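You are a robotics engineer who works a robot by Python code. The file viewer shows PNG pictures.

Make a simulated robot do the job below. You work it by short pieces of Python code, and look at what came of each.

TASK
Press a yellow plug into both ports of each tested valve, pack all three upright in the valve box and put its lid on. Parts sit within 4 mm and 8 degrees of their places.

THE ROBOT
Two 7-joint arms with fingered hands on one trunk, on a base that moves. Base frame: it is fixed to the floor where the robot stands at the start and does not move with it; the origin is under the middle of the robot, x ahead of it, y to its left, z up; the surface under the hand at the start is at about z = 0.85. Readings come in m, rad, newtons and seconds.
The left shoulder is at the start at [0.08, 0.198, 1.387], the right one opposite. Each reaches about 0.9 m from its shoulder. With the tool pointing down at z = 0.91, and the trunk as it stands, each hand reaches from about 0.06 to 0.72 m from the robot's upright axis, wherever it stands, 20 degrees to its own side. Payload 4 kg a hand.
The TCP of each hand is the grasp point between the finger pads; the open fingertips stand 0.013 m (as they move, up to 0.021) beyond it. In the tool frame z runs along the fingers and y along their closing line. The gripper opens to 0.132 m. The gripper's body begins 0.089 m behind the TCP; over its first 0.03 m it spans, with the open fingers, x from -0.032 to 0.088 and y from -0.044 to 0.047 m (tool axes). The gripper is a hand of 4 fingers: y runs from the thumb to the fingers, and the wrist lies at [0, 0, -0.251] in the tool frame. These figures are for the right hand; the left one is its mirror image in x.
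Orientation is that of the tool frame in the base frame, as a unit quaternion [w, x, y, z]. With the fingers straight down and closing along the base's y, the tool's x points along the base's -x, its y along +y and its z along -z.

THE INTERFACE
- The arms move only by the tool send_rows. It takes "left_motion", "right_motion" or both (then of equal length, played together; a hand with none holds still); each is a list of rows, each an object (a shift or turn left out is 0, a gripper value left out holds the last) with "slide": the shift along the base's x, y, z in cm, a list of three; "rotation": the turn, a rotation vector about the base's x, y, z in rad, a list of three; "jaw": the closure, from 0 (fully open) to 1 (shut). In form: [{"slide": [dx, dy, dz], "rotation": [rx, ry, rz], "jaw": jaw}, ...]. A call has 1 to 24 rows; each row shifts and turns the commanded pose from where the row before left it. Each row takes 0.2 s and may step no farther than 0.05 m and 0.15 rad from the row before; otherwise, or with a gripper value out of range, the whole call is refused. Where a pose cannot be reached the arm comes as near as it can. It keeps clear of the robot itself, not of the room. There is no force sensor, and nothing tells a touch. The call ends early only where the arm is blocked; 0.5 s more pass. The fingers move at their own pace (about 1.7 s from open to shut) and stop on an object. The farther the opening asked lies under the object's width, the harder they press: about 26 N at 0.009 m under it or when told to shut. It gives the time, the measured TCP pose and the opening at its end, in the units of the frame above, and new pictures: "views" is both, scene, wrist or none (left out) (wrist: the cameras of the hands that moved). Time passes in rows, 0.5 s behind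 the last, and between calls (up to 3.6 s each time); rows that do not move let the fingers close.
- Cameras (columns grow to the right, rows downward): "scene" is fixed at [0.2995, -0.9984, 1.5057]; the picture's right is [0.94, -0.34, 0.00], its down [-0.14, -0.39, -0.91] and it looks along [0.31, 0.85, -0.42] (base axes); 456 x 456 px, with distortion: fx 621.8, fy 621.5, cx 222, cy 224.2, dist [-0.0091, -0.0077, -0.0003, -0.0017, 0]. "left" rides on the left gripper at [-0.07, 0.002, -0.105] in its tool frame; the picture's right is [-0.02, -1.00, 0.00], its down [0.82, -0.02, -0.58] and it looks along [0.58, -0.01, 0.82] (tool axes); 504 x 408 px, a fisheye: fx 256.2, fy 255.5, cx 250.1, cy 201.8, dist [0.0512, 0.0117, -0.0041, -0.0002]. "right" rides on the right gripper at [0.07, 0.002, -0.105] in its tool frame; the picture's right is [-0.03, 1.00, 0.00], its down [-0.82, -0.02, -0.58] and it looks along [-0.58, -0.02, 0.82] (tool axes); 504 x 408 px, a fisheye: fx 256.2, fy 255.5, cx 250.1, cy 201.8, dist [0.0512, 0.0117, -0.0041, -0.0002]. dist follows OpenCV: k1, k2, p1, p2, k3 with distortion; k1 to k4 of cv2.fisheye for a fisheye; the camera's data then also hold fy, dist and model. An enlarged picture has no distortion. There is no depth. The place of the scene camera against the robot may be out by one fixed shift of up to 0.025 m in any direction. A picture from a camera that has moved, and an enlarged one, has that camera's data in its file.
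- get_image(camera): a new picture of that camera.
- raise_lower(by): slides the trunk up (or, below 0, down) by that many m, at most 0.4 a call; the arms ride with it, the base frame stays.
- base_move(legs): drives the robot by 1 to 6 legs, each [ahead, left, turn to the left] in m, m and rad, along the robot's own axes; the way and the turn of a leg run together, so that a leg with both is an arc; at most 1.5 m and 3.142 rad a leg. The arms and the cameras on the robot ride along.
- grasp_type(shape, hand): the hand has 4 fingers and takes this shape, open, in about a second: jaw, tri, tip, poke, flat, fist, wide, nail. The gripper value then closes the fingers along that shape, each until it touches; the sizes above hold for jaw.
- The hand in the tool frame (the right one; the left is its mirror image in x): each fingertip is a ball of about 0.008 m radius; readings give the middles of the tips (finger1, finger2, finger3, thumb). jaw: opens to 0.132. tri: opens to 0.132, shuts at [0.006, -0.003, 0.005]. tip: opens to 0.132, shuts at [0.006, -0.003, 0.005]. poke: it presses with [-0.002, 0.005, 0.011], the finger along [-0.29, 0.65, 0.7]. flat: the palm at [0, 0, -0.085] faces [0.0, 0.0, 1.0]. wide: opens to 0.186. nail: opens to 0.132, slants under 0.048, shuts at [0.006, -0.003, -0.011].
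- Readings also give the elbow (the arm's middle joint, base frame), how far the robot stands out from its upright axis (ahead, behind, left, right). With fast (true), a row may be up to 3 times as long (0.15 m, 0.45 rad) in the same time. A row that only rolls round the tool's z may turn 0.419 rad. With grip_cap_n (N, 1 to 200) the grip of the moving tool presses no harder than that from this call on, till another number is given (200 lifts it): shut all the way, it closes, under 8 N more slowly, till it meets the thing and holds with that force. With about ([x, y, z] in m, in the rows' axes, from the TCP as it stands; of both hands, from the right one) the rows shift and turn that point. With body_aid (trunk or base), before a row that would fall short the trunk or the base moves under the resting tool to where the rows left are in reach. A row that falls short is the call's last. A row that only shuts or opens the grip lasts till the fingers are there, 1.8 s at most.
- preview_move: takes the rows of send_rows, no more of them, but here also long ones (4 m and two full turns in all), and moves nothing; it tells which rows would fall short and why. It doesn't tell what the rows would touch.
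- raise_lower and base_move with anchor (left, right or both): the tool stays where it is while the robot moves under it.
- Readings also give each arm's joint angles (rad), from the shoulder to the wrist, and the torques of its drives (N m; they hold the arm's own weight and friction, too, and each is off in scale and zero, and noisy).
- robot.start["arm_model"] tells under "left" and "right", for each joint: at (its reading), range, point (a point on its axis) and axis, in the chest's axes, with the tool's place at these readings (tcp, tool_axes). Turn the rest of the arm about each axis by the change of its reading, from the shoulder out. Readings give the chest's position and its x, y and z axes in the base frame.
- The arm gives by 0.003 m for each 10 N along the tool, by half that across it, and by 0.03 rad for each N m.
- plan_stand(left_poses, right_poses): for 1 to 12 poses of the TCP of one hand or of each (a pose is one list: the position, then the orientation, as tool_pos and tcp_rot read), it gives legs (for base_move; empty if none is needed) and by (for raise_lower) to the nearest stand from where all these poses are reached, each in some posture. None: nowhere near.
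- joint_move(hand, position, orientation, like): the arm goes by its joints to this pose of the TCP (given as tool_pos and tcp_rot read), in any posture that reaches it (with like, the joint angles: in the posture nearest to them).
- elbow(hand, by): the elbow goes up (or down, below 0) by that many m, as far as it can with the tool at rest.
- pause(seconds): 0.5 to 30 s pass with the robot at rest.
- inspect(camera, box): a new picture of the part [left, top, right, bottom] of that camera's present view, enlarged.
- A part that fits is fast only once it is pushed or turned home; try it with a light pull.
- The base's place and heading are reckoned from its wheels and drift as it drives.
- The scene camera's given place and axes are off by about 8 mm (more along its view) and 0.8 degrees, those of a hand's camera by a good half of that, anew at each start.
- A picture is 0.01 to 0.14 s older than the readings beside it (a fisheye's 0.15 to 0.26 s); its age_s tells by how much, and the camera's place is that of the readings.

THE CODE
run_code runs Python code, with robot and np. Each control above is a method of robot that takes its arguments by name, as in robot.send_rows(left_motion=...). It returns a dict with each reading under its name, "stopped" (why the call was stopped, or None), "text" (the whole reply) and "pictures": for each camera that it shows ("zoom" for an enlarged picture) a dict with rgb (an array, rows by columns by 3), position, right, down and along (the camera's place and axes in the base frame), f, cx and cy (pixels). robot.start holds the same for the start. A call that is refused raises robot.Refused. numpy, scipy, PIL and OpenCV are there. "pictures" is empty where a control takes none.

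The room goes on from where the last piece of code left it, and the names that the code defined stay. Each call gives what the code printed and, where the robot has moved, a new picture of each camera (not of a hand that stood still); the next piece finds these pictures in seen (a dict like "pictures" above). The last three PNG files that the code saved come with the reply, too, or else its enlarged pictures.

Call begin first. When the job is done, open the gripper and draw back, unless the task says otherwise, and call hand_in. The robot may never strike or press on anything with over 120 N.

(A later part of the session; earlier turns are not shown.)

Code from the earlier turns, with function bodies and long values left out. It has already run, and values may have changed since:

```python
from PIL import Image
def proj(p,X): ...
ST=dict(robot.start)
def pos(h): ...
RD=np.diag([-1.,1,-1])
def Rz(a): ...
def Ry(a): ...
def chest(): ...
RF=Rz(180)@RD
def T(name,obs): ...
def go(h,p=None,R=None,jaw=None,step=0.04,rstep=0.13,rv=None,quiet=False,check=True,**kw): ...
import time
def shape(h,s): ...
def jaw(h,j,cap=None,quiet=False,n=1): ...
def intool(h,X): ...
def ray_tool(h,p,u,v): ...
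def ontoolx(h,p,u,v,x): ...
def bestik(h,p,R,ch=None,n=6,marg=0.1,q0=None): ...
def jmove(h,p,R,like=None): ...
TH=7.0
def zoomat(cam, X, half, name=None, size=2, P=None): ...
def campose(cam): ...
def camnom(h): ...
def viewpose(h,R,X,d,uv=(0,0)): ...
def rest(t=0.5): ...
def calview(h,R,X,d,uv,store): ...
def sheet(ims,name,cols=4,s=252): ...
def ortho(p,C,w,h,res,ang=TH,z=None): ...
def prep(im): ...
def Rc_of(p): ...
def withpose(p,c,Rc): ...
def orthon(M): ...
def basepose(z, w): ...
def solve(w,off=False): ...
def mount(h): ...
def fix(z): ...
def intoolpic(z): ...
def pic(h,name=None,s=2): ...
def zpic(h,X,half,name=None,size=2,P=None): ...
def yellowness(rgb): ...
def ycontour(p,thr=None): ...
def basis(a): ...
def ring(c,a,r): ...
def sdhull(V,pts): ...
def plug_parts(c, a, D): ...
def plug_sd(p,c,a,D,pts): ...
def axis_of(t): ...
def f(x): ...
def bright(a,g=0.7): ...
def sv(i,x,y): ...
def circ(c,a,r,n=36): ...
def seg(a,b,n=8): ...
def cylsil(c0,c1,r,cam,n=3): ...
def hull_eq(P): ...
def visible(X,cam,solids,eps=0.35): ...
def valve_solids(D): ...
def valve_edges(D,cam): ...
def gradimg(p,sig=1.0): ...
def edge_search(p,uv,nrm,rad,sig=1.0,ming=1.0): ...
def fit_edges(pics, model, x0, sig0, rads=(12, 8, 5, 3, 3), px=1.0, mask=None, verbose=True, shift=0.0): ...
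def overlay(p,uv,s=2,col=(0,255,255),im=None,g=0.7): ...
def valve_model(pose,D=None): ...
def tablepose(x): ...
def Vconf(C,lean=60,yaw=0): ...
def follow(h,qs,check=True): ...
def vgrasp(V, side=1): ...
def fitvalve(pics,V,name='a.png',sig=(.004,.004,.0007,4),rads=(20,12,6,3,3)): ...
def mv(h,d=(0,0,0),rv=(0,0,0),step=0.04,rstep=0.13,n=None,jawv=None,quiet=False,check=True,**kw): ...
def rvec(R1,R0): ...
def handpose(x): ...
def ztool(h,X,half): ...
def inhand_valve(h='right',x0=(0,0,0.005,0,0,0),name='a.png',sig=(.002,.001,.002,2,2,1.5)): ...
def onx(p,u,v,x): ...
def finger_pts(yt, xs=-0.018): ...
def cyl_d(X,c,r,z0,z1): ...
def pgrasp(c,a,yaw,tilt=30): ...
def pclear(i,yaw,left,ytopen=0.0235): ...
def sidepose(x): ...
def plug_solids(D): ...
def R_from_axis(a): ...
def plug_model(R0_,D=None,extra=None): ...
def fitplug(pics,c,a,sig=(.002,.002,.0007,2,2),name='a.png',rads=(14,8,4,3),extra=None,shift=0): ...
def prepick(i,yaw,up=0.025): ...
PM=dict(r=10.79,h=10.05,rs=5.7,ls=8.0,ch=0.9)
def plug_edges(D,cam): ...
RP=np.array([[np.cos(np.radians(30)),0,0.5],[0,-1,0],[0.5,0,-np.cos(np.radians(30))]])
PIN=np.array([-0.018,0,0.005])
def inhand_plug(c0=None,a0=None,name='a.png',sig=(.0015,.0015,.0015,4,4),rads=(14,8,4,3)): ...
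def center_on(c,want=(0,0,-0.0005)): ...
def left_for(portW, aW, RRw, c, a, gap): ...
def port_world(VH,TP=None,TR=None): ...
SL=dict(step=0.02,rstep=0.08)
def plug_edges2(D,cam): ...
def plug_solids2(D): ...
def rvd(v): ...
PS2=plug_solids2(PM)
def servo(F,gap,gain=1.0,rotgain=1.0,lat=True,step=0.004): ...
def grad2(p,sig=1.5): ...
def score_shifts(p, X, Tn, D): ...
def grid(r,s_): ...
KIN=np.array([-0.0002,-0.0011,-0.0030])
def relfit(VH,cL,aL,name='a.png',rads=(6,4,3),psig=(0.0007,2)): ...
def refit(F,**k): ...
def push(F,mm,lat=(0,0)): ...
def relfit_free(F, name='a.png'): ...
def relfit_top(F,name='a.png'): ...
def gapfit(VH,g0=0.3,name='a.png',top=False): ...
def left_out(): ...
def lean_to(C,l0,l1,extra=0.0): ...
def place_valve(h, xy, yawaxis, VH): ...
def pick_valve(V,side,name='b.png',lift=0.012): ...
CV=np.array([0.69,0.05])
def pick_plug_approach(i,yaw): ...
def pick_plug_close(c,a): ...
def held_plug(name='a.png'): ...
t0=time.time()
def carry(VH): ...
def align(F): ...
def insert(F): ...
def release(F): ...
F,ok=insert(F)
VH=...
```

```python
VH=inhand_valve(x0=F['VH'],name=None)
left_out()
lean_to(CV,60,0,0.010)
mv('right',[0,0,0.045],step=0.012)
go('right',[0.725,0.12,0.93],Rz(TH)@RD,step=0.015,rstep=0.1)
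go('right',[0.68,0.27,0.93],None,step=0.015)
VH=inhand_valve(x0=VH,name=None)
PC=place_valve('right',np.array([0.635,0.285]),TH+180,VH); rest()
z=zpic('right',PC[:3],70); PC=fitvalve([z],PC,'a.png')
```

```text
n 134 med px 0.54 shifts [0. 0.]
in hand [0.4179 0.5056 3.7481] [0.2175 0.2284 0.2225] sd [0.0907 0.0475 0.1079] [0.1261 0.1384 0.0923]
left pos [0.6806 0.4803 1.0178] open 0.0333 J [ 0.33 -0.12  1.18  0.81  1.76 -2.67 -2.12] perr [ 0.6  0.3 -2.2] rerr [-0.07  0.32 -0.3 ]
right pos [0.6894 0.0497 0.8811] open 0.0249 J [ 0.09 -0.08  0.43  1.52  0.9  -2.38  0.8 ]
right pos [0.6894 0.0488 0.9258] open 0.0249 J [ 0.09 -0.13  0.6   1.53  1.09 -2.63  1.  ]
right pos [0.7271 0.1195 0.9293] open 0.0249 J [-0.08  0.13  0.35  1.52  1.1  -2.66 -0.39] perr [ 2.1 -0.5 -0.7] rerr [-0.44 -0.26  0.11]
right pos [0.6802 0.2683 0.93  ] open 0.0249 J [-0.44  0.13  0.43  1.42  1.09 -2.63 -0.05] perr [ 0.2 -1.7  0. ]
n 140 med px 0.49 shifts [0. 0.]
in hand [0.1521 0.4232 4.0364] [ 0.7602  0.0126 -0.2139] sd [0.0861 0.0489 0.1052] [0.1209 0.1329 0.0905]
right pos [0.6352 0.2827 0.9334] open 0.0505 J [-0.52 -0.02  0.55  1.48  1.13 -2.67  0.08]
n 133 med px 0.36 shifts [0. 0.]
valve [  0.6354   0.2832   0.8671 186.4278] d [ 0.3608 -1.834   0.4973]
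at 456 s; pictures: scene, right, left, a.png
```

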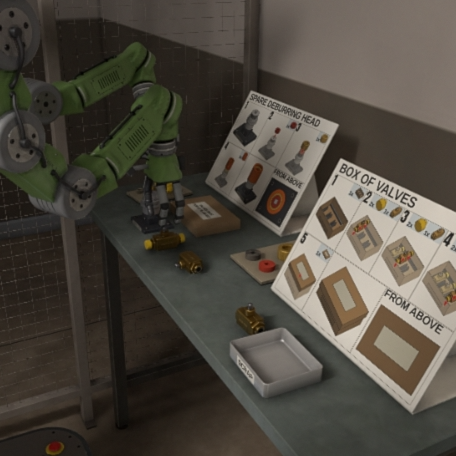

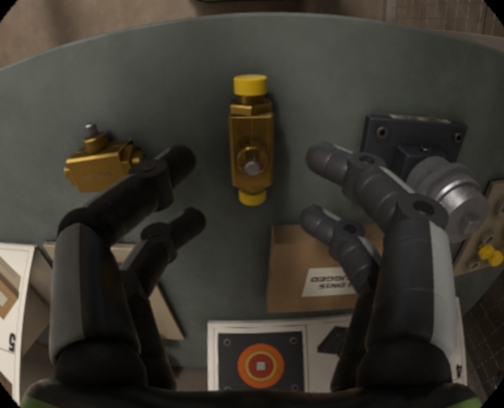

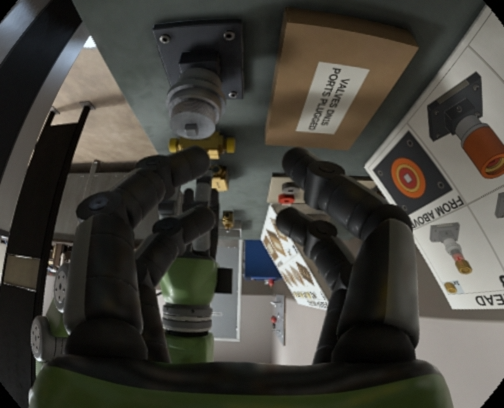

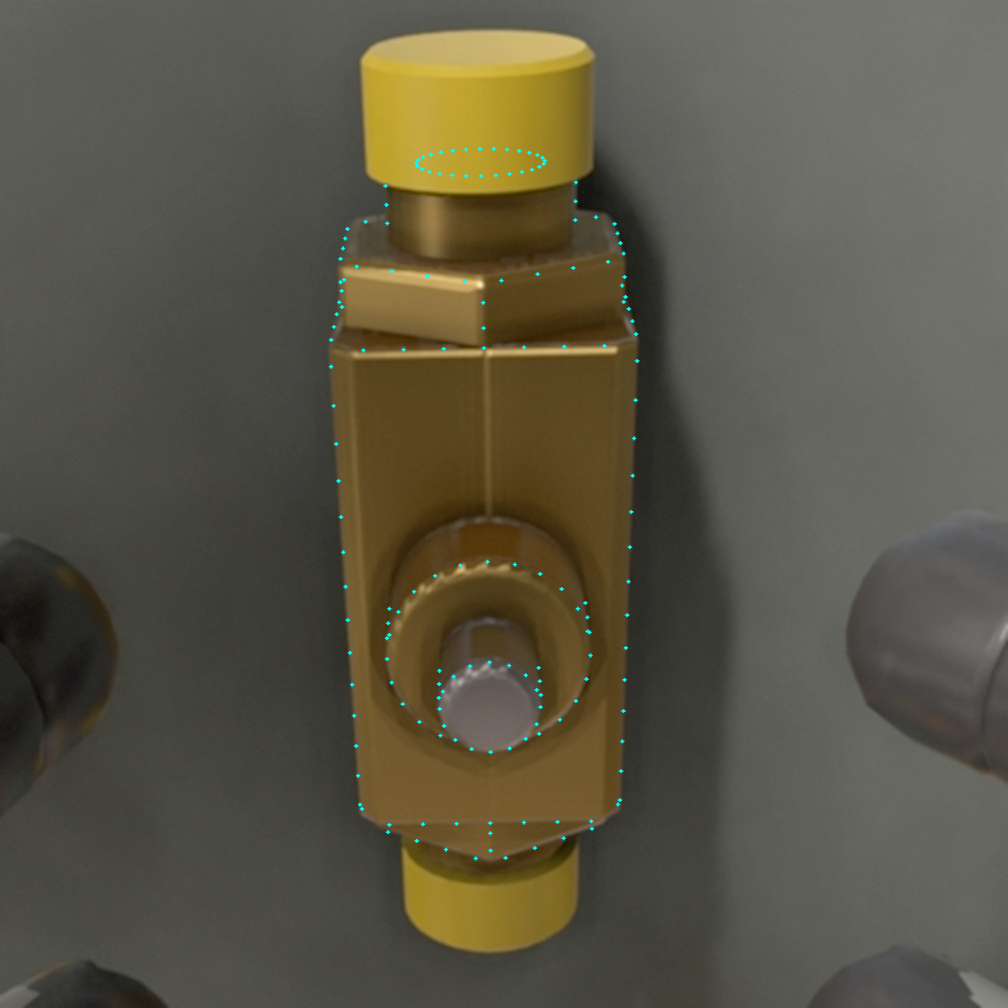

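```python
go('right',[0.68,0.20,0.95],None,quiet=True)
go('right',[0.70,0.0,0.95],Rz(TH-45)@RD,quiet=True)
go('right',[0.696,-0.097,0.937],Rz(100+180)@RD); rest()
z=zpic('right',np.array([0.696,-0.097,0.867]),70); VA=fitvalve([z],np.array([0.696,-0.097,0.8669,100]),'a.png',sig=(.004,.004,.0007,6),rads=(30,20,10,5,3))
```

```text
right pos [ 0.695  -0.0973  0.9368] open 0.0505 J [ 0.45 -0.13  0.79  1.27  0.97 -2.49  0.46] perr [-1.  -0.3 -0.2] rerr [-0.09  0.07  0.14]
n 157 med px 0.51 shifts [0. 0.]
valve [ 0.6961 -0.0976  0.8667 99.2949] d [ 0.0817 -0.5723 -0.2127]
at 462 s; pictures: scene, right, a.png
```

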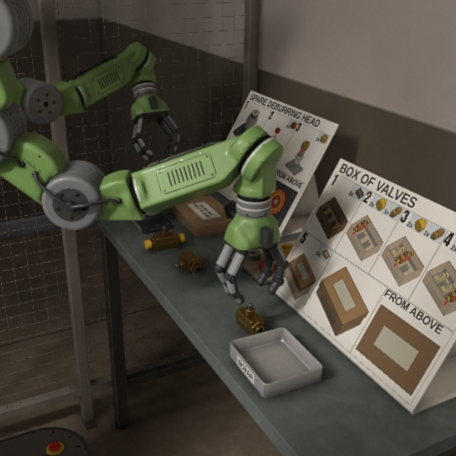

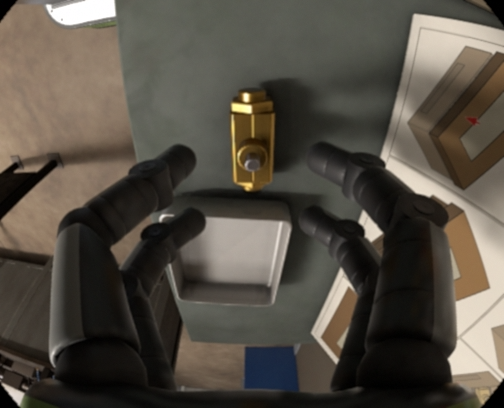

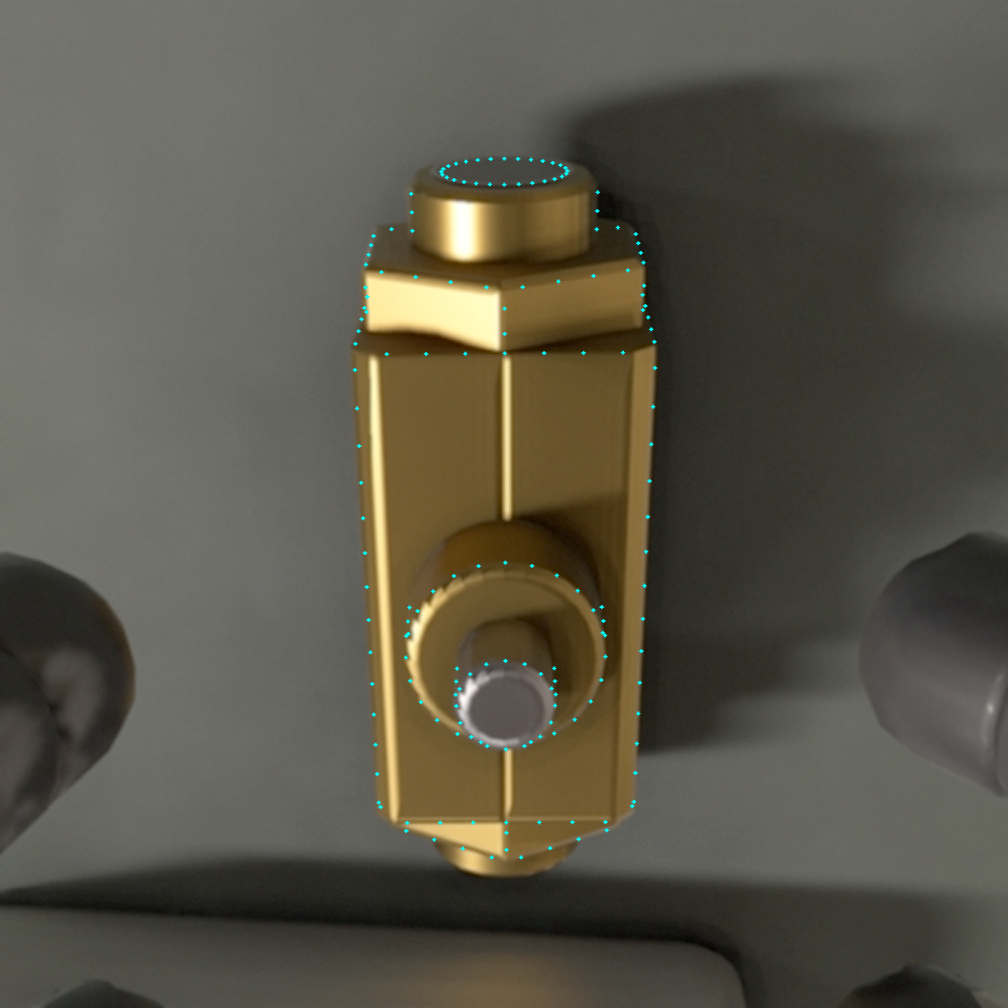

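```python
VH=pick_valve(VA,1)
p_,R_,_,_=Vconf([CV[0],CV[1],0.8785],0); go('right',p_,R_,step=0.015,rstep=0.07)
lean_to(CV,0,60,0.005); VH=inhand_valve(x0=VH)
GH=0.0015
left=[1,2,3,5]
yaws=np.arange(-60,121,10); print(' ',yaws)
for i in left: print(i,np.round([pclear(i,y,left)*1000 for y in yaws],0))
```

```text
n 156 med px 0.55 shifts [0. 0.]
valve [ 0.6949 -0.0966  0.8661 99.2798] d [-1.2068  1.0004 -0.5603]
jaw 1 0.0239 [[0.0175, 0.0189, 0.0044], [-0.0188, 0.0184, 0.005], [-0.0179, -0.018, 0.0052], [0.0192, -0.0181, 0.0047]]
right pos [ 0.6958 -0.0963  0.8833] open 0.0239 J [ 0.46 -0.09  0.64  1.27  0.84 -2.3   0.34]
n 159 med px 0.55 shifts [0. 0.]
in hand [-1.0072  0.7916  3.5937] [0.358  0.1512 0.083 ] sd [0.0623 0.0509 0.0982] [0.1317 0.1313 0.0915]
right pos [0.6883 0.0492 0.8826] open 0.0239 J [ 0.09 -0.25  0.76  1.3   0.83 -2.27  0.74] perr [-1.7 -0.8 -0.9] rerr [ 0.1  -0.24 -0.35]
right pos [0.6901 0.0458 0.9041] open 0.0239 J [ 0.6   0.09  0.7   0.58  1.92 -2.56  0.53]
n 158 med px 0.59 shifts [0. 0.]
in hand [-1.276   0.7687  3.8285] [0.2607 0.1872 0.0212] sd [0.0624 0.053  0.0915] [0.1365 0.1192 0.0921]
  [-60 -50 -40 -30 -20 -10   0  10  20  30  40  50  60  70  80  90 100 110 120]
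1 [-6. -6. -3. -2. -0.  2.  5.  5.  5.  5.  4.  1. -2. -2. -3. -3. -3. -3. -3.]
2 [ -1.  -3.  -3.  -1.  -1.  -1.  -0.   1.   2.  -0.  -4.  -9. -10. -11.  -9.  -6.  -2.  -2.  -3.]
3 [ -2.  -0.  -2.  -8. -12. -12. -11.  -8.  -4.  -4.  -7.  -8.  -9.  -8.  -4.  -0.   3.   1.  -4.]
5 [-4. -5. -8. -9. -9. -7. -2. -0.  2.  2.  2.  3.  1. -0. -3. -4. -5. -5. -4.]
at 477 s; pictures: scene, right, b.png, a.png
```

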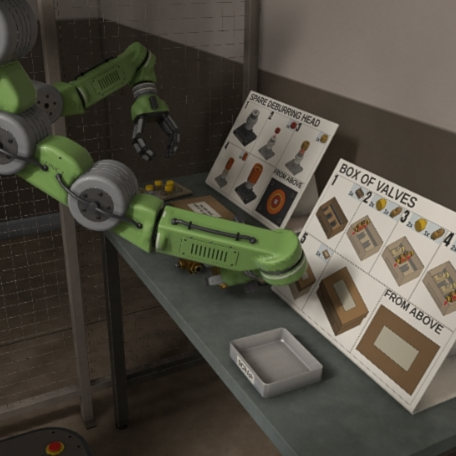

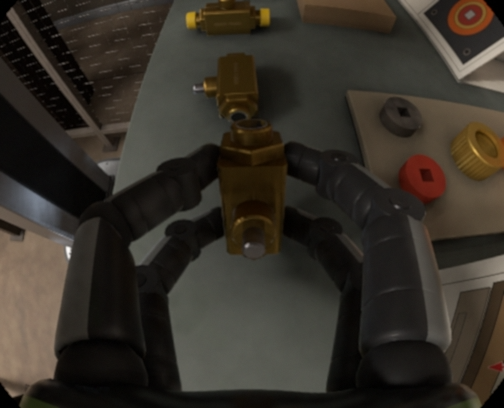

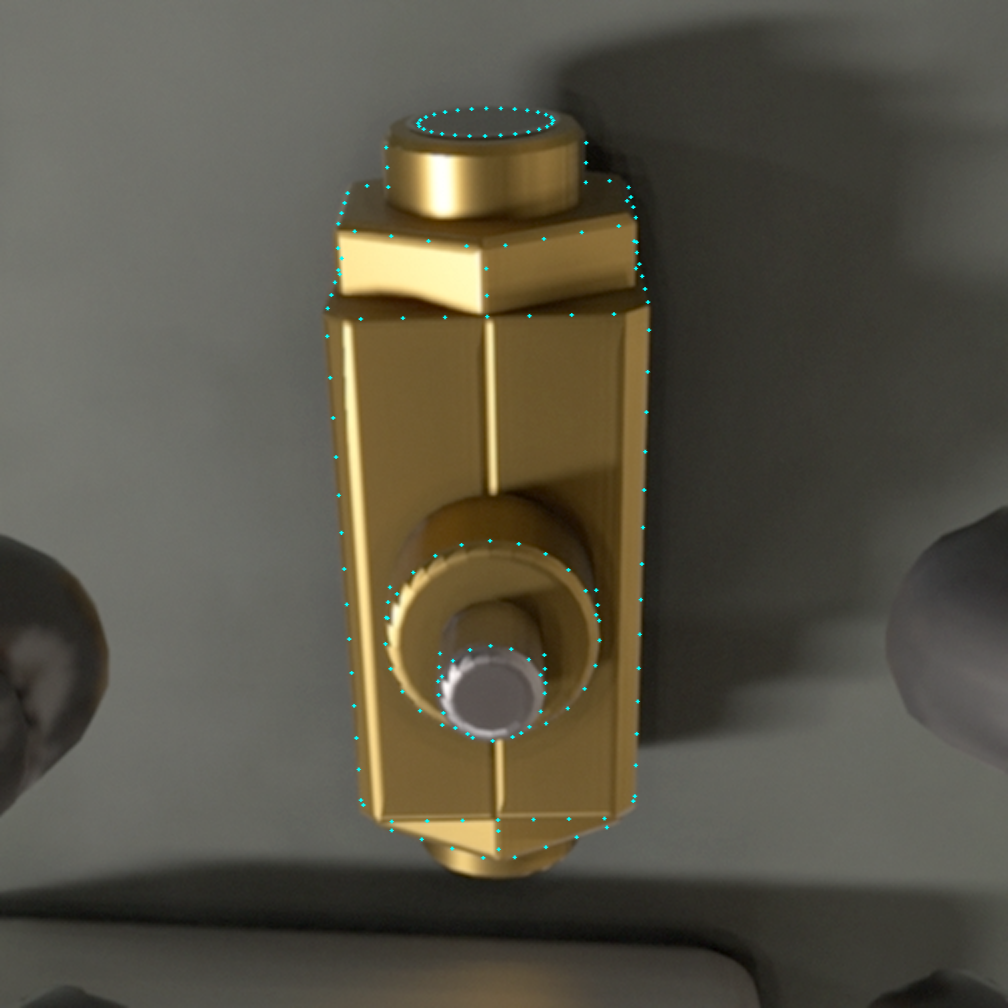

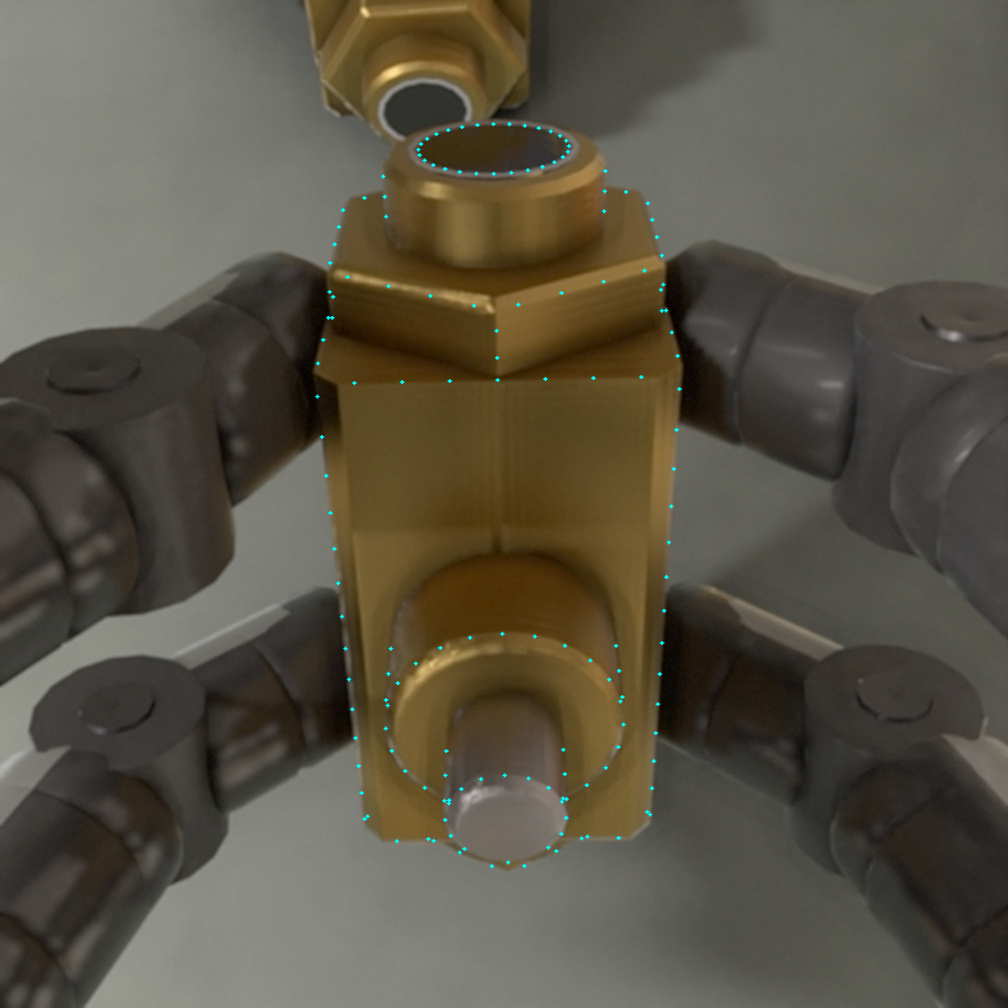

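```python
def pick_plug_close(c,a):
    center_on(c,want=(0.0003,0,-GH)); rest(); c,a=inhand_plug(name=None)
    e=RP.T@(c-PIN)*1000
    if abs(e[0]-0.3)>1.2 or abs(e[1])>0.8 or abs(e[2]+GH*1000)>0.7:
        center_on(c,want=(0.0003,0,-GH)); rest(); c,a=inhand_plug(name=None)
    jaw('left',1,cap=4,quiet=True); jaw('left',1,n=3,quiet=True); jaw('left',1,cap=200,n=3)
    mv('left',[0,0,0.02],step=0.005,quiet=True); rest()
    return held_plug()
ch_,ah_=pick_plug_approach(1,15)
e=RP.T@(ch_-PIN)*1000
if np.linalg.norm(e-[0,0,-3.5])<3: ch_,ah_=pick_plug_close(ch_,ah_)
```

```text
n 70 med px 0.31 shifts [0. 0.]
plug [682.9044 624.5015 872.0081] d [-0.3899  0.1561  0.5629] axis [-0.0075 -0.0009  1.    ] dtilt [-0.6517 -0.8556] sd [0.1737 0.0505 0.1672] [0.2586 0.2254]
left pos [0.6938 0.6258 0.8885] open 0.0310 J [ 0.37 -0.37  0.81  1.3   0.55 -1.44 -1.4 ]
n 71 med px 0.45 shifts [0. 0.]
plug [-19.0281  -0.9528   8.1535] d [ 0.7219 -0.9528  0.1224] axis [ 0.4948  0.0023 -0.869 ] dtilt [-0.13    0.3451] sd [0.1067 0.0266 0.2156] [0.2234 0.1952]
  from pinch, plug axes (mm) [ 0.6864  0.9528 -3.2451] tilt [-0.3451 -0.13  ]
n 70 med px 0.46 shifts [0. 0.]
plug [-18.9269  -0.123    6.2995] d [-0.1769 -0.123   0.0005] axis [ 0.4944  0.003  -0.8692] dtilt [-0.1695  0.3687] sd [0.1067 0.0262 0.2119] [0.2167 0.1982]
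  from pinch, plug axes (mm) [-0.1529  0.123  -1.5888] tilt [-0.3687 -0.1695]
jaw 1 0.0096 [[-0.0177, 0.0169, 0.0035], [0.0188, 0.0052, 0.004], [0.0179, -0.0042, 0.0036], [-0.0193, -0.0131, 0.0053]]
n 77 med px 0.36 shifts [0. 0.]
held plug from pinch (mm) [-0.63 -2.16  0.07] tilt [ 2.1 -1.8]
at 491 s; pictures: scene, left, b.png, a.png
```

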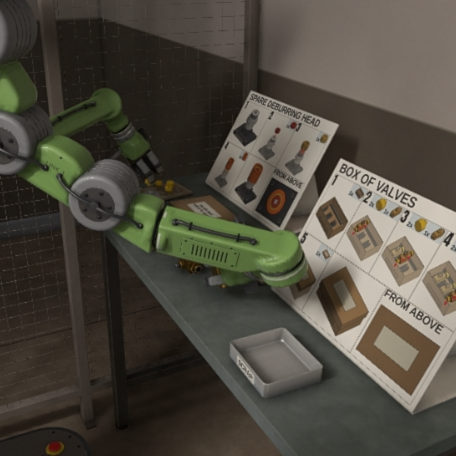

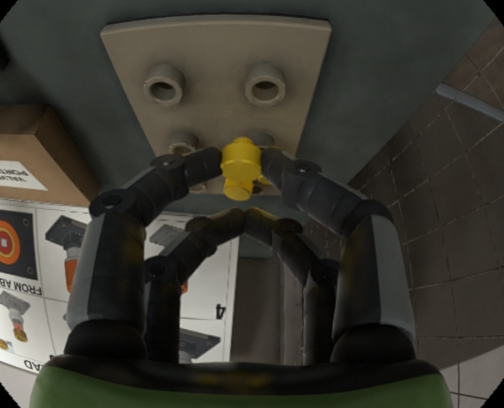

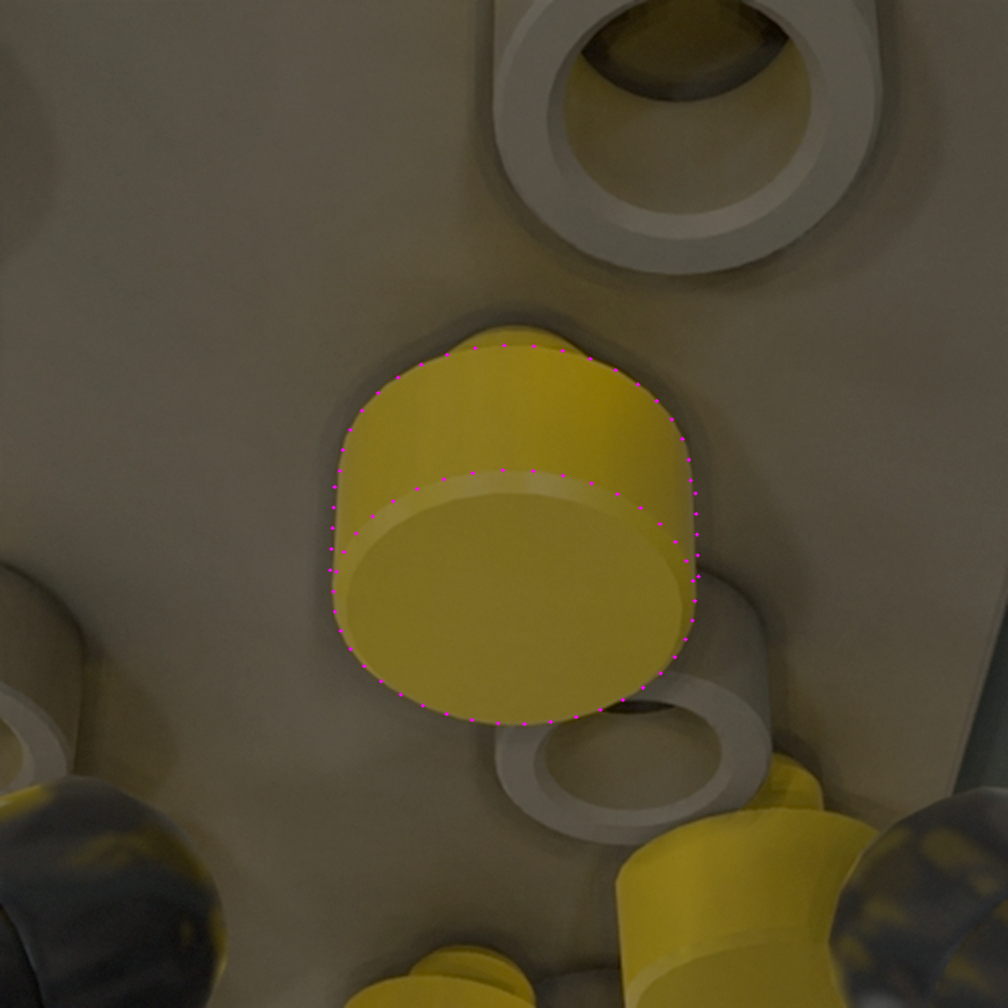

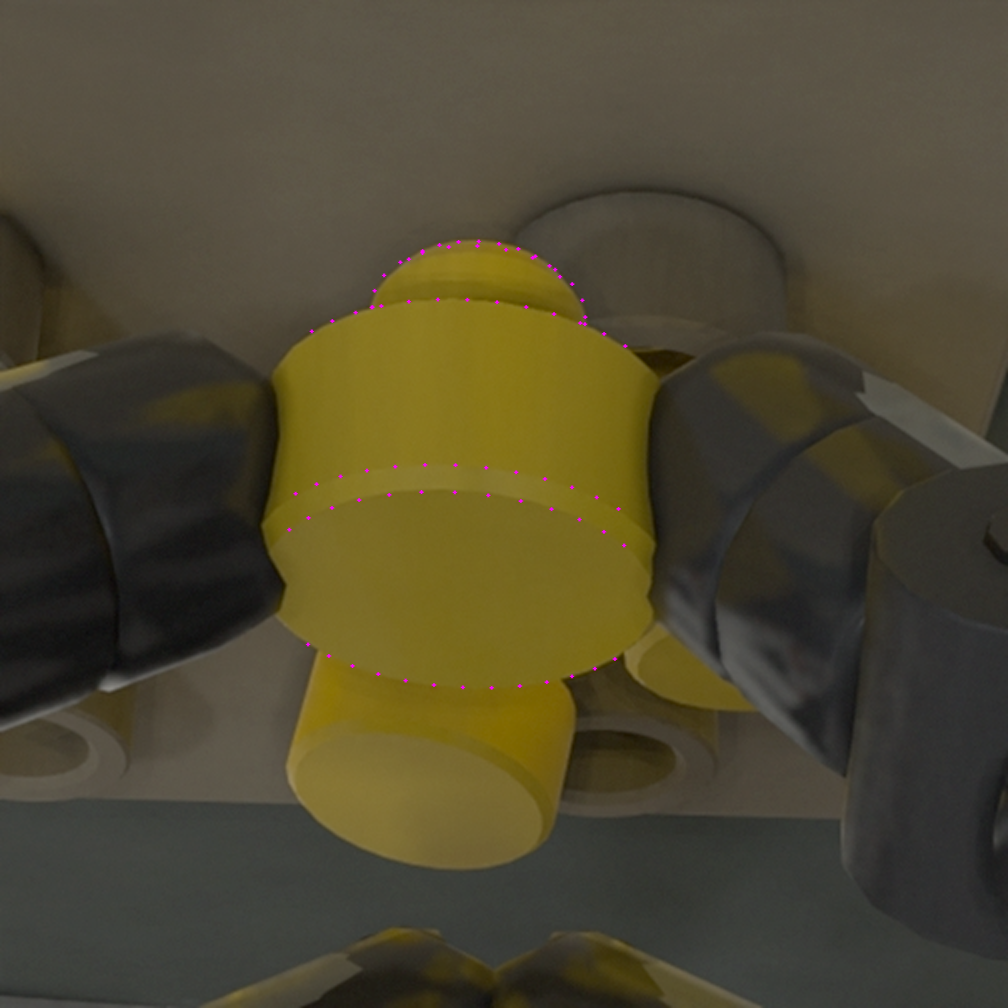

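```python
KIN=np.array([0.0007,-0.0005,-0.0035])
def do_insert(VH):
    F=carry(VH); F=align(F)
    if np.hypot(F['tip'][1],F['tip'][2]-0.2)>0.7: print('not aligned'); return F,False
    F,ok=insert(F); print('seated',ok)
    if ok: release(F)
    return F,ok
F,ok=do_insert(VH)
```

```text
n 74 med px 0.44 shifts [0. 0.]
held plug from pinch (mm) [-0.16 -2.1   0.32] tilt [ 1.1 -2. ]
left pos [0.69   0.074  0.9666] open 0.0096 J [-0.44 -0.06  0.71  0.99  1.43 -1.48 -2.41]
n 305 med px 0.43 shifts [0. 0. 0. 0.]
gap 14.38  tip y,z -0.41 -3.08  head y,z -0.62 -2.99 tilt y,z -0.9 0.4 | valve in hand [-0.99  0.76  2.83] [0.2 0.3 0. ] | kin [ 0.4  0.4 -3.1] | plug in hand [-1.28 -1.96  0.63] [ 1.9 -0.6]
n 293 med px 0.44 shifts [0. 0. 0. 0.]
gap 10.42  tip y,z -0.44 -0.14  head y,z -0.50 -0.17 tilt y,z -0.3 -0.2 | valve in hand [-1.02  0.81  3.12] [ 0.   0.6 -0. ] | kin [ 0.4  0.7 -2.1] | plug in hand [-1.16 -1.98  0.55] [ 1.9 -0.6]
n 292 med px 0.39 shifts [0. 0. 0. 0.]
gap 9.32  tip y,z -0.72 0.02  head y,z -0.80 -0.07 tilt y,z -0.4 -0.4 | valve in hand [-1.01  0.84  3.34] [-0.1  0.8 -0.1] | kin [ 0.2  0.6 -1.9] | plug in hand [-0.97 -1.99  0.43] [ 1.9 -0.5]
n 291 med px 0.39 shifts [0. 0. 0. 0.]
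gap 9.14  tip y,z 0.29 0.31  head y,z 0.20 0.18 tilt y,z -0.4 -0.6 | valve in hand [-1.01  0.8   3.41] [0.  0.9 0. ] | kin [-0.   0.9 -2.6] | plug in hand [-0.97 -1.99  0.43] [ 1.8 -0.5]
n 231 med px 0.39 shifts [0. 0. 0. 0.]
gap 6.79  tip y,z 0.06 0.19  head y,z -0.09 -0.02 tilt y,z -0.7 -0.9 | valve in hand [-1.15  0.85  3.73] [-0.1  1.1  0.1] | kin [ 0.2  0.9 -2.2] | plug in hand [-0.98 -2.07  0.63] [ 1.5 -0.2]
   force ~1.9 N
n 231 med px 0.42 shifts [0. 0. 0. 0.]
gap 5.32  tip y,z 0.08 0.09  head y,z -0.07 0.05 tilt y,z -0.7 -0.2 | valve in hand [-1.1   0.8   3.47] [0.  1.2 0.2] | kin [ 0.1  0.2 -3.6] | plug in hand [-1.22 -2.03  1.02] [ 2.3 -0.1]
   force ~3.9 N
n 221 med px 0.43 shifts [0. 0. 0. 0.]
gap 4.21  tip y,z -0.00 0.24  head y,z -0.15 0.05 tilt y,z -0.6 -0.8 | valve in hand [-0.93  0.87  3.16] [0.1 1.3 0.2] | kin [ 1.7  0.8 -4.3] | plug in hand [-1.2  -2.11  1.19] [ 1.6 -0. ]
   force ~5.1 N
n 188 med px 0.35 shifts [0. 0. 0. 0.]
gap 0.34  tip y,z -0.04 0.28  head y,z -0.13 0.07 tilt y,z -0.4 -0.9 | valve in hand [-1.18  0.67  3.61] [-0.   1.3  0.2] | kin [ 1.1  0.2 -4.2] | plug in hand [-1.02 -2.07  1.09] [ 1.5 -0.3]
   force ~4.8 N
n 187 med px 0.36 shifts [0. 0. 0. 0.]
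gap -0.14  tip y,z -0.01 0.47  head y,z -0.00 0.35 tilt y,z 0.0 -0.5 | valve in hand [-1.15  0.77  3.58] [-0.1  1.7  0.3] | kin [ 1.2  0.3 -3.5] | plug in hand [-0.8  -2.33  1.29] [ 2.2 -0.5]
   force ~7.6 N
n 187 med px 0.36 shifts [0. 0. 0. 0.]
gap -0.12  tip y,z -0.06 0.25  head y,z -0.04 0.23 tilt y,z 0.1 -0.1 | valve in hand [-1.46  0.79  3.58] [0.1 1.4 0.3] | kin [ 0.5  0.  -3.4] | plug in hand [-1.38 -2.34  1.57] [ 2.4 -0.5]
   force ~11.0 N
seated True
gap -0.27 tilt 1.2 -0.1 | valve [-1.4   0.27  4.72] [0.1 1.2 0.3] | J5 1.41 J6 1.21 z 0.9046
at 526 s; pictures: scene, left, a.png, b.png
```

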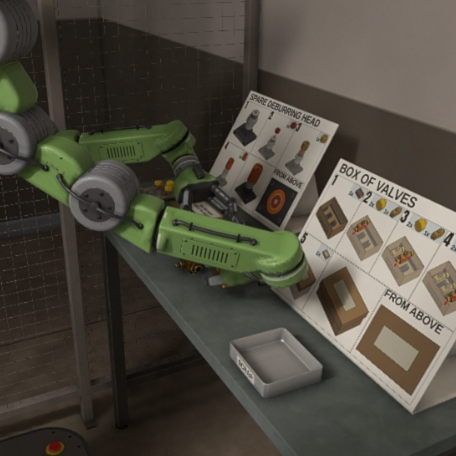

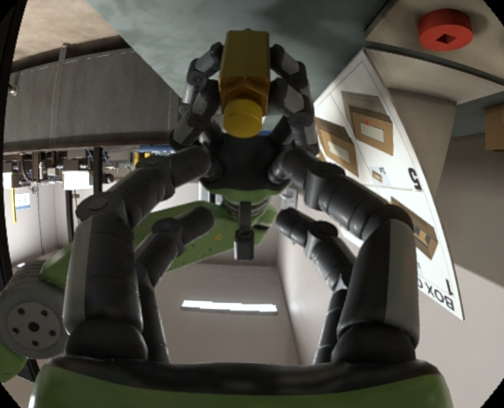

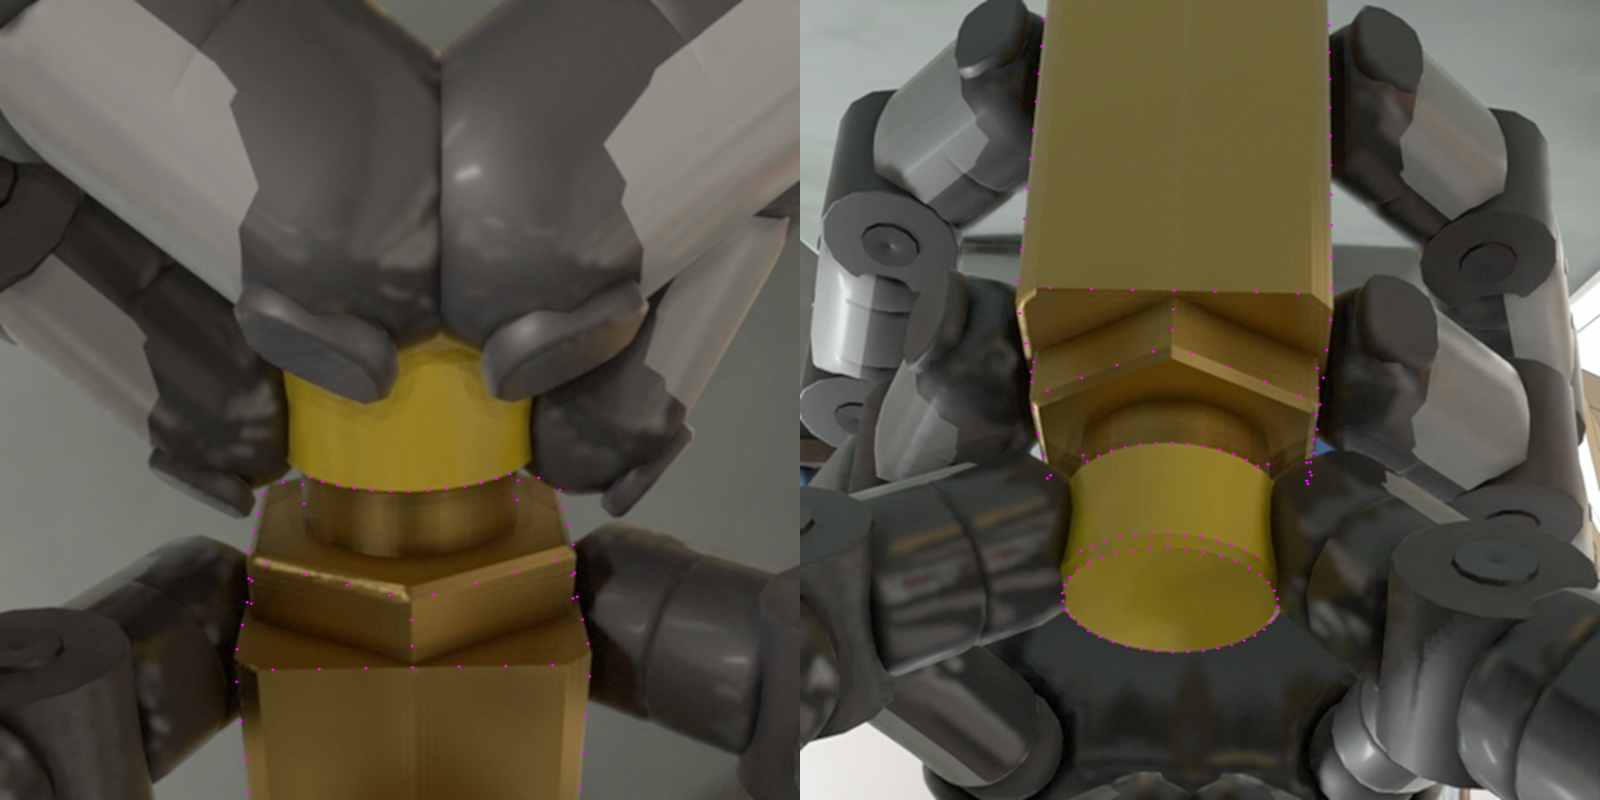

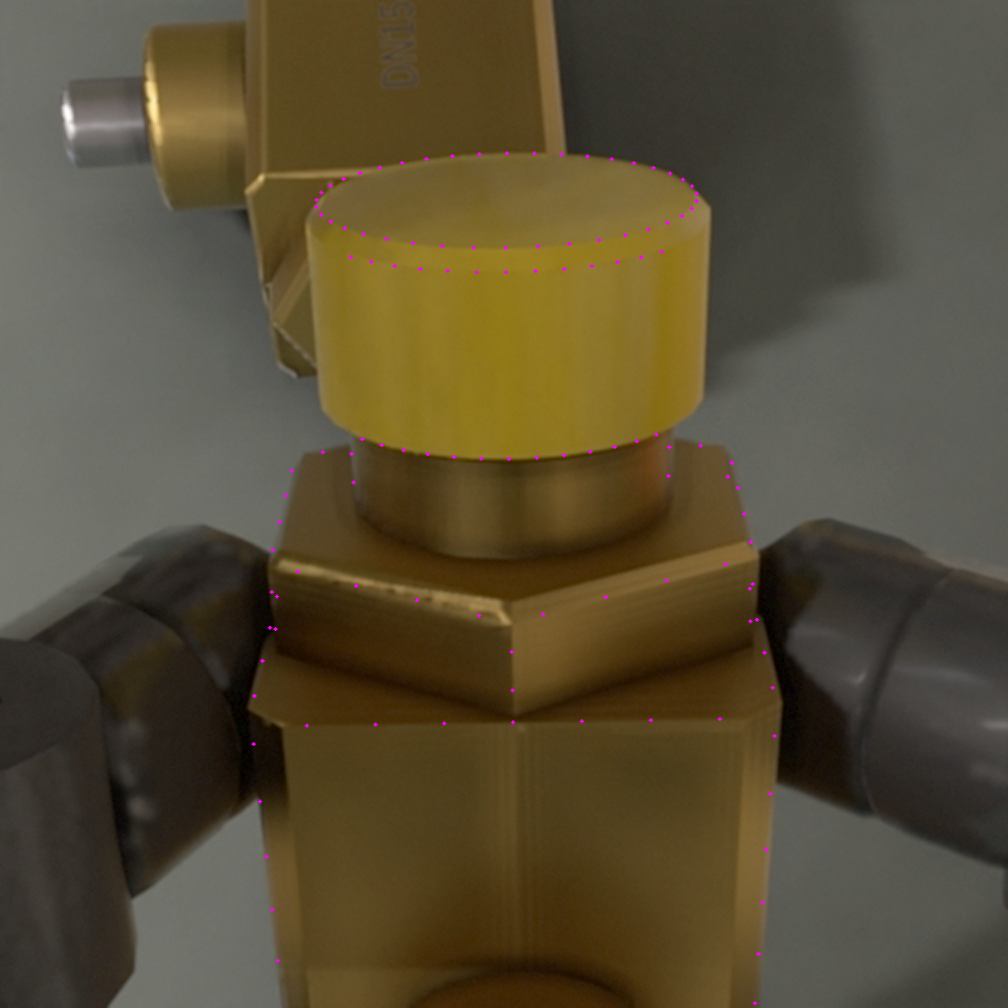

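```python
def flip_valve(VH):
    left_out(); lean_to(CV,60,0,0.005)
    V=place_valve('right',CV,TH+90,VH)
    mv('right',rv=[0,0,np.pi*0.999],rstep=0.3)
    VH=pick_valve(V,-1,name=None)
    mv('right',rv=[0,0,-np.pi*0.999],rstep=0.14)
    lean_to(CV,0,60,0.010); return inhand_valve(x0=VH,name='c.png')
VH=flip_valve(inhand_valve(x0=F['VH'],name=None))
left=[2,3,5]
yaws=np.arange(10,121,5); print(' ',yaws)
for i in left: print(i,np.round([pclear(i,y,left)*1000 for y in yaws],1))
```

```text
n 138 med px 0.56 shifts [0. 0.]
in hand [-1.2803  0.4768  3.8581] [-0.3324  0.4258  0.1873] sd [0.0938 0.0527 0.1058] [0.1319 0.1265 0.0991]
left pos [0.6804 0.476  1.0162] open 0.0354 J [ 0.32 -0.14  1.17  0.84  1.76 -2.66 -2.11] perr [ 0.4 -4.  -3.8] rerr [0.28 0.11 0.03]
right pos [0.6875 0.0473 0.8822] open 0.0243 J [ 0.09 -0.26  0.77  1.31  0.84 -2.29  0.74]
right pos [0.6905 0.0522 0.9352] open 0.0498 J [ 0.08 -0.3   0.98  1.25  0.98 -2.5   0.9 ]
right pos [0.6904 0.0521 0.9348] open 0.0498 J [ 0.09 -0.12  0.58  1.56  1.18 -2.71 -2.07]
n 162 med px 0.49 shifts [0. 0.]
valve [ 0.6889  0.0496  0.8668 96.9269] d [-1.0666 -0.395   0.1809]
jaw 1 0.0234 [[0.0182, 0.0199, 0.0053], [-0.0181, 0.0196, 0.0046], [-0.0177, -0.0178, 0.0048], [0.0183, -0.0181, 0.0049]]
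right pos [0.691  0.0497 0.8838] open 0.0234 J [ 0.09 -0.06  0.39  1.56  0.92 -2.41 -2.31]
n 160 med px 0.58 shifts [0. 0.]
in hand [1.003  1.3291 4.7254] [ 0.2564  1.2544 -0.1508] sd [0.0622 0.0501 0.1092] [0.1408 0.1335 0.0894]
right pos [0.6905 0.0512 0.8839] open 0.0231 J [ 0.08 -0.29  0.86  1.21  0.8  -2.25  0.72]
right pos [0.6907 0.045  0.9086] open 0.0232 J [ 0.59  0.08  0.79  0.48  1.88 -2.52  0.48]
n 159 med px 0.49 shifts [0. 0.]
in hand [0.5328 1.237  5.2666] [-0.1961 -0.6617 -0.1937] sd [0.0567 0.0517 0.0927] [0.1319 0.1164 0.0916]
  [ 10  15  20  25  30  35  40  45  50  55  60  65  70  75  80  85  90  95 100 105 110 115 120]
2 [  1.2   2.1   2.1   1.5  -0.2  -2.1  -4.5  -6.7  -8.7 -10.2 -10.4 -10.6 -10.8  -9.5  -8.5  -8.   -5.7  -4.2  -2.3  -1.4  -1.   -1.   -0.9]
3 [-8.2 -6.1 -3.9 -4.3 -4.2 -5.4 -6.9 -7.3 -7.8 -8.2 -8.6 -9.1 -8.  -6.  -3.9 -2.2 -0.3  1.6  2.9  2.1  1.5 -1.3 -4. ]
5 [-0.1  0.7  1.9  2.1  2.3  2.6  2.5  2.6  2.8  2.2  1.3  0.5 -0.2 -1.9 -3.3 -4.2 -4.5 -4.6 -4.6 -4.7 -4.7 -4.5 -3.7]
at 563 s; pictures: scene, right, left, a.png, c.png
```

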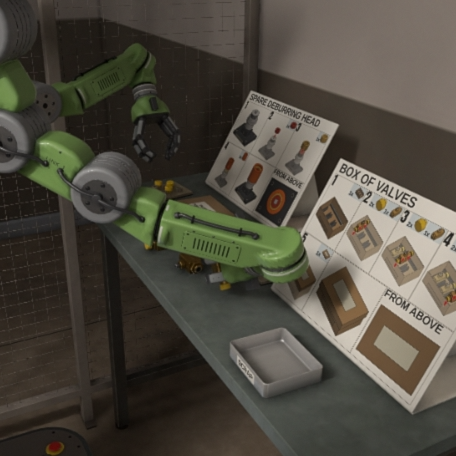

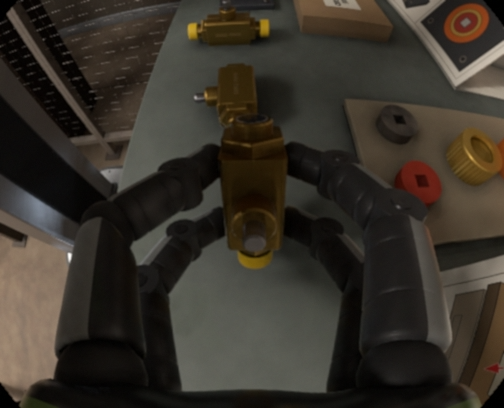

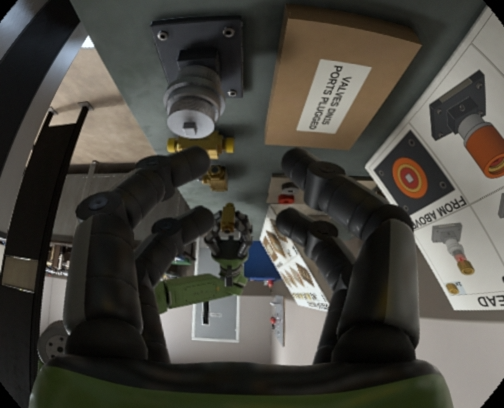

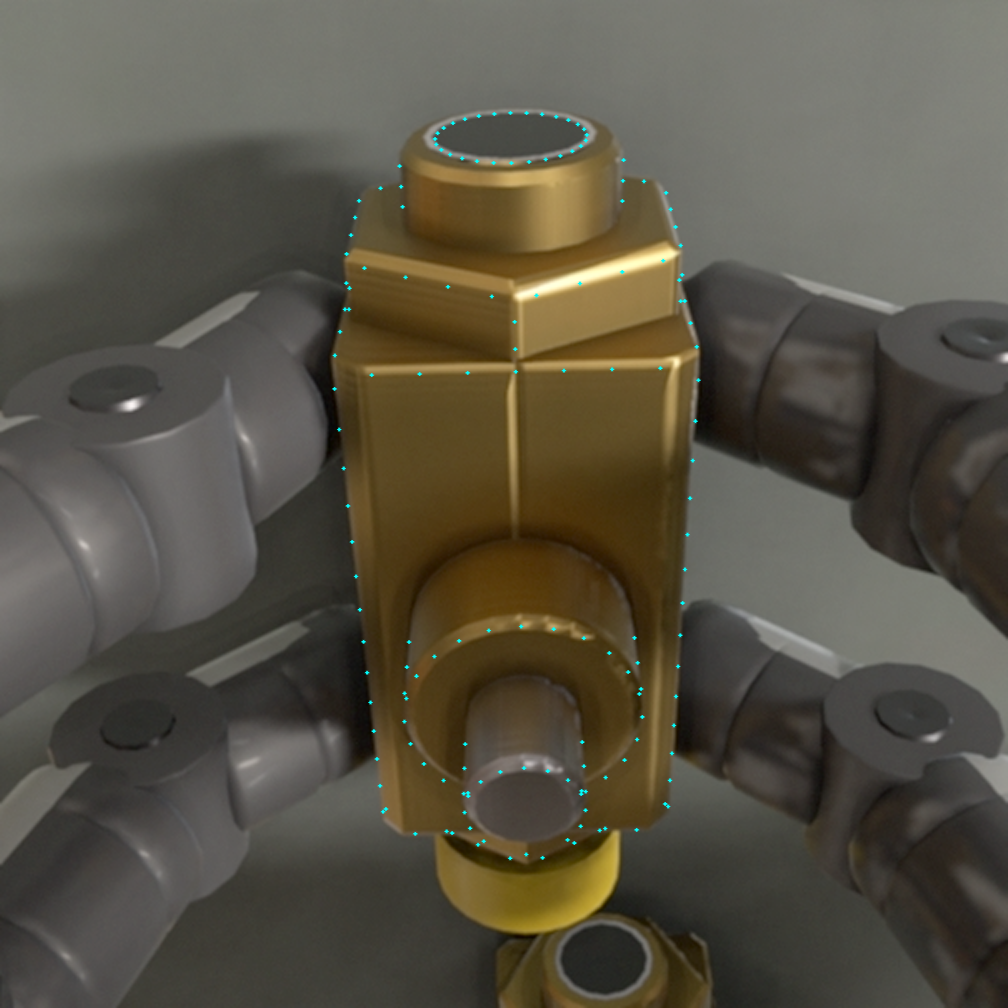

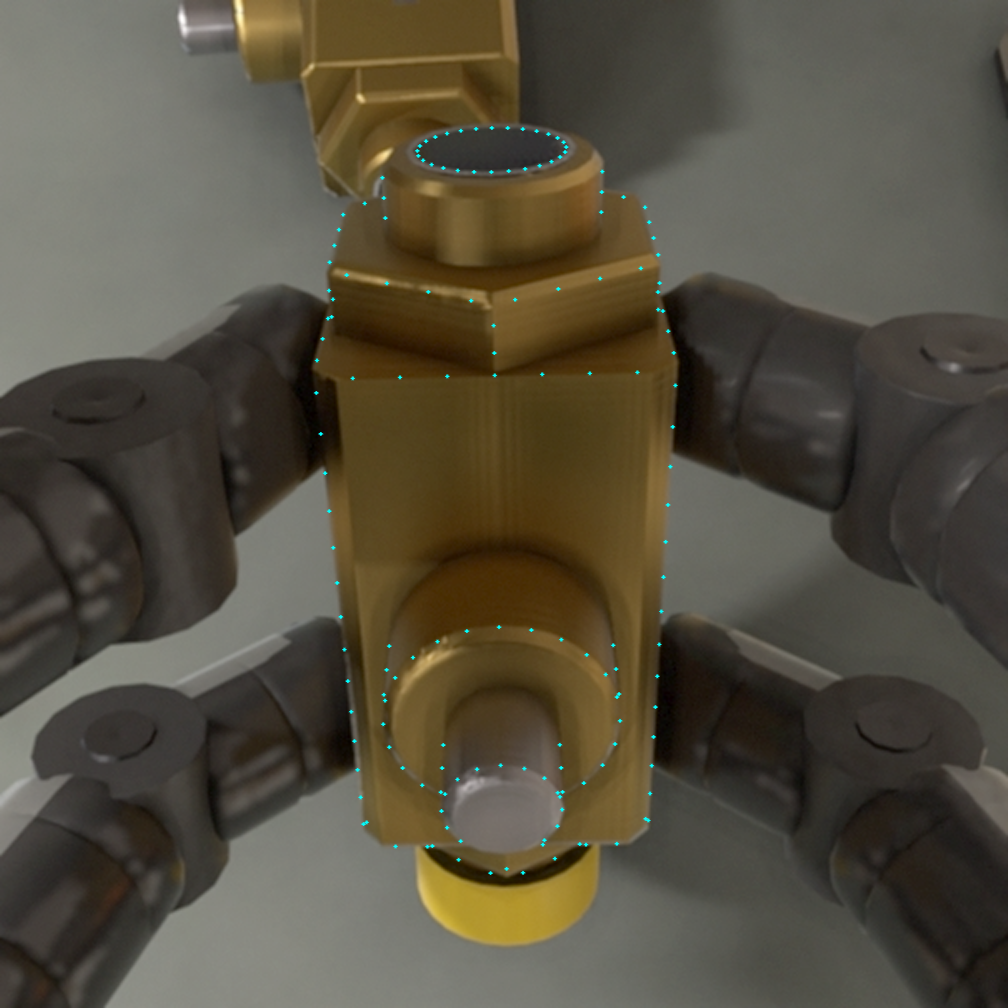

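```python
ch_,ah_=pick_plug_approach(5,35)
```

```text
n 70 med px 0.39 shifts [0. 0.]
plug [733.2538 598.3935 872.3595] d [-0.4733 -0.1538  0.3552] axis [0.1263 0.067  0.9897] dtilt [-1.2916  1.7315] sd [0.1435 0.099  0.187 ] [0.2406 0.2349]
left pos [0.746  0.6073 0.8868] open 0.0312 J [ 0.16 -0.13  0.87  0.95  0.33 -1.58 -0.77]
n 70 med px 0.47 shifts [0. 0.]
plug [-19.5608  -1.439    6.9179] d [ 0.1892 -1.439  -1.1132] axis [ 0.5     0.0026 -0.866 ] dtilt [-0.1497  0.001 ] sd [0.1054 0.0262 0.2128] [0.2206 0.1967]
  from pinch, plug axes (mm) [-0.3928  1.439  -2.4414] tilt [-0.001  -0.1497]
at 573 s; pictures: scene, left, b.png, a.png
```

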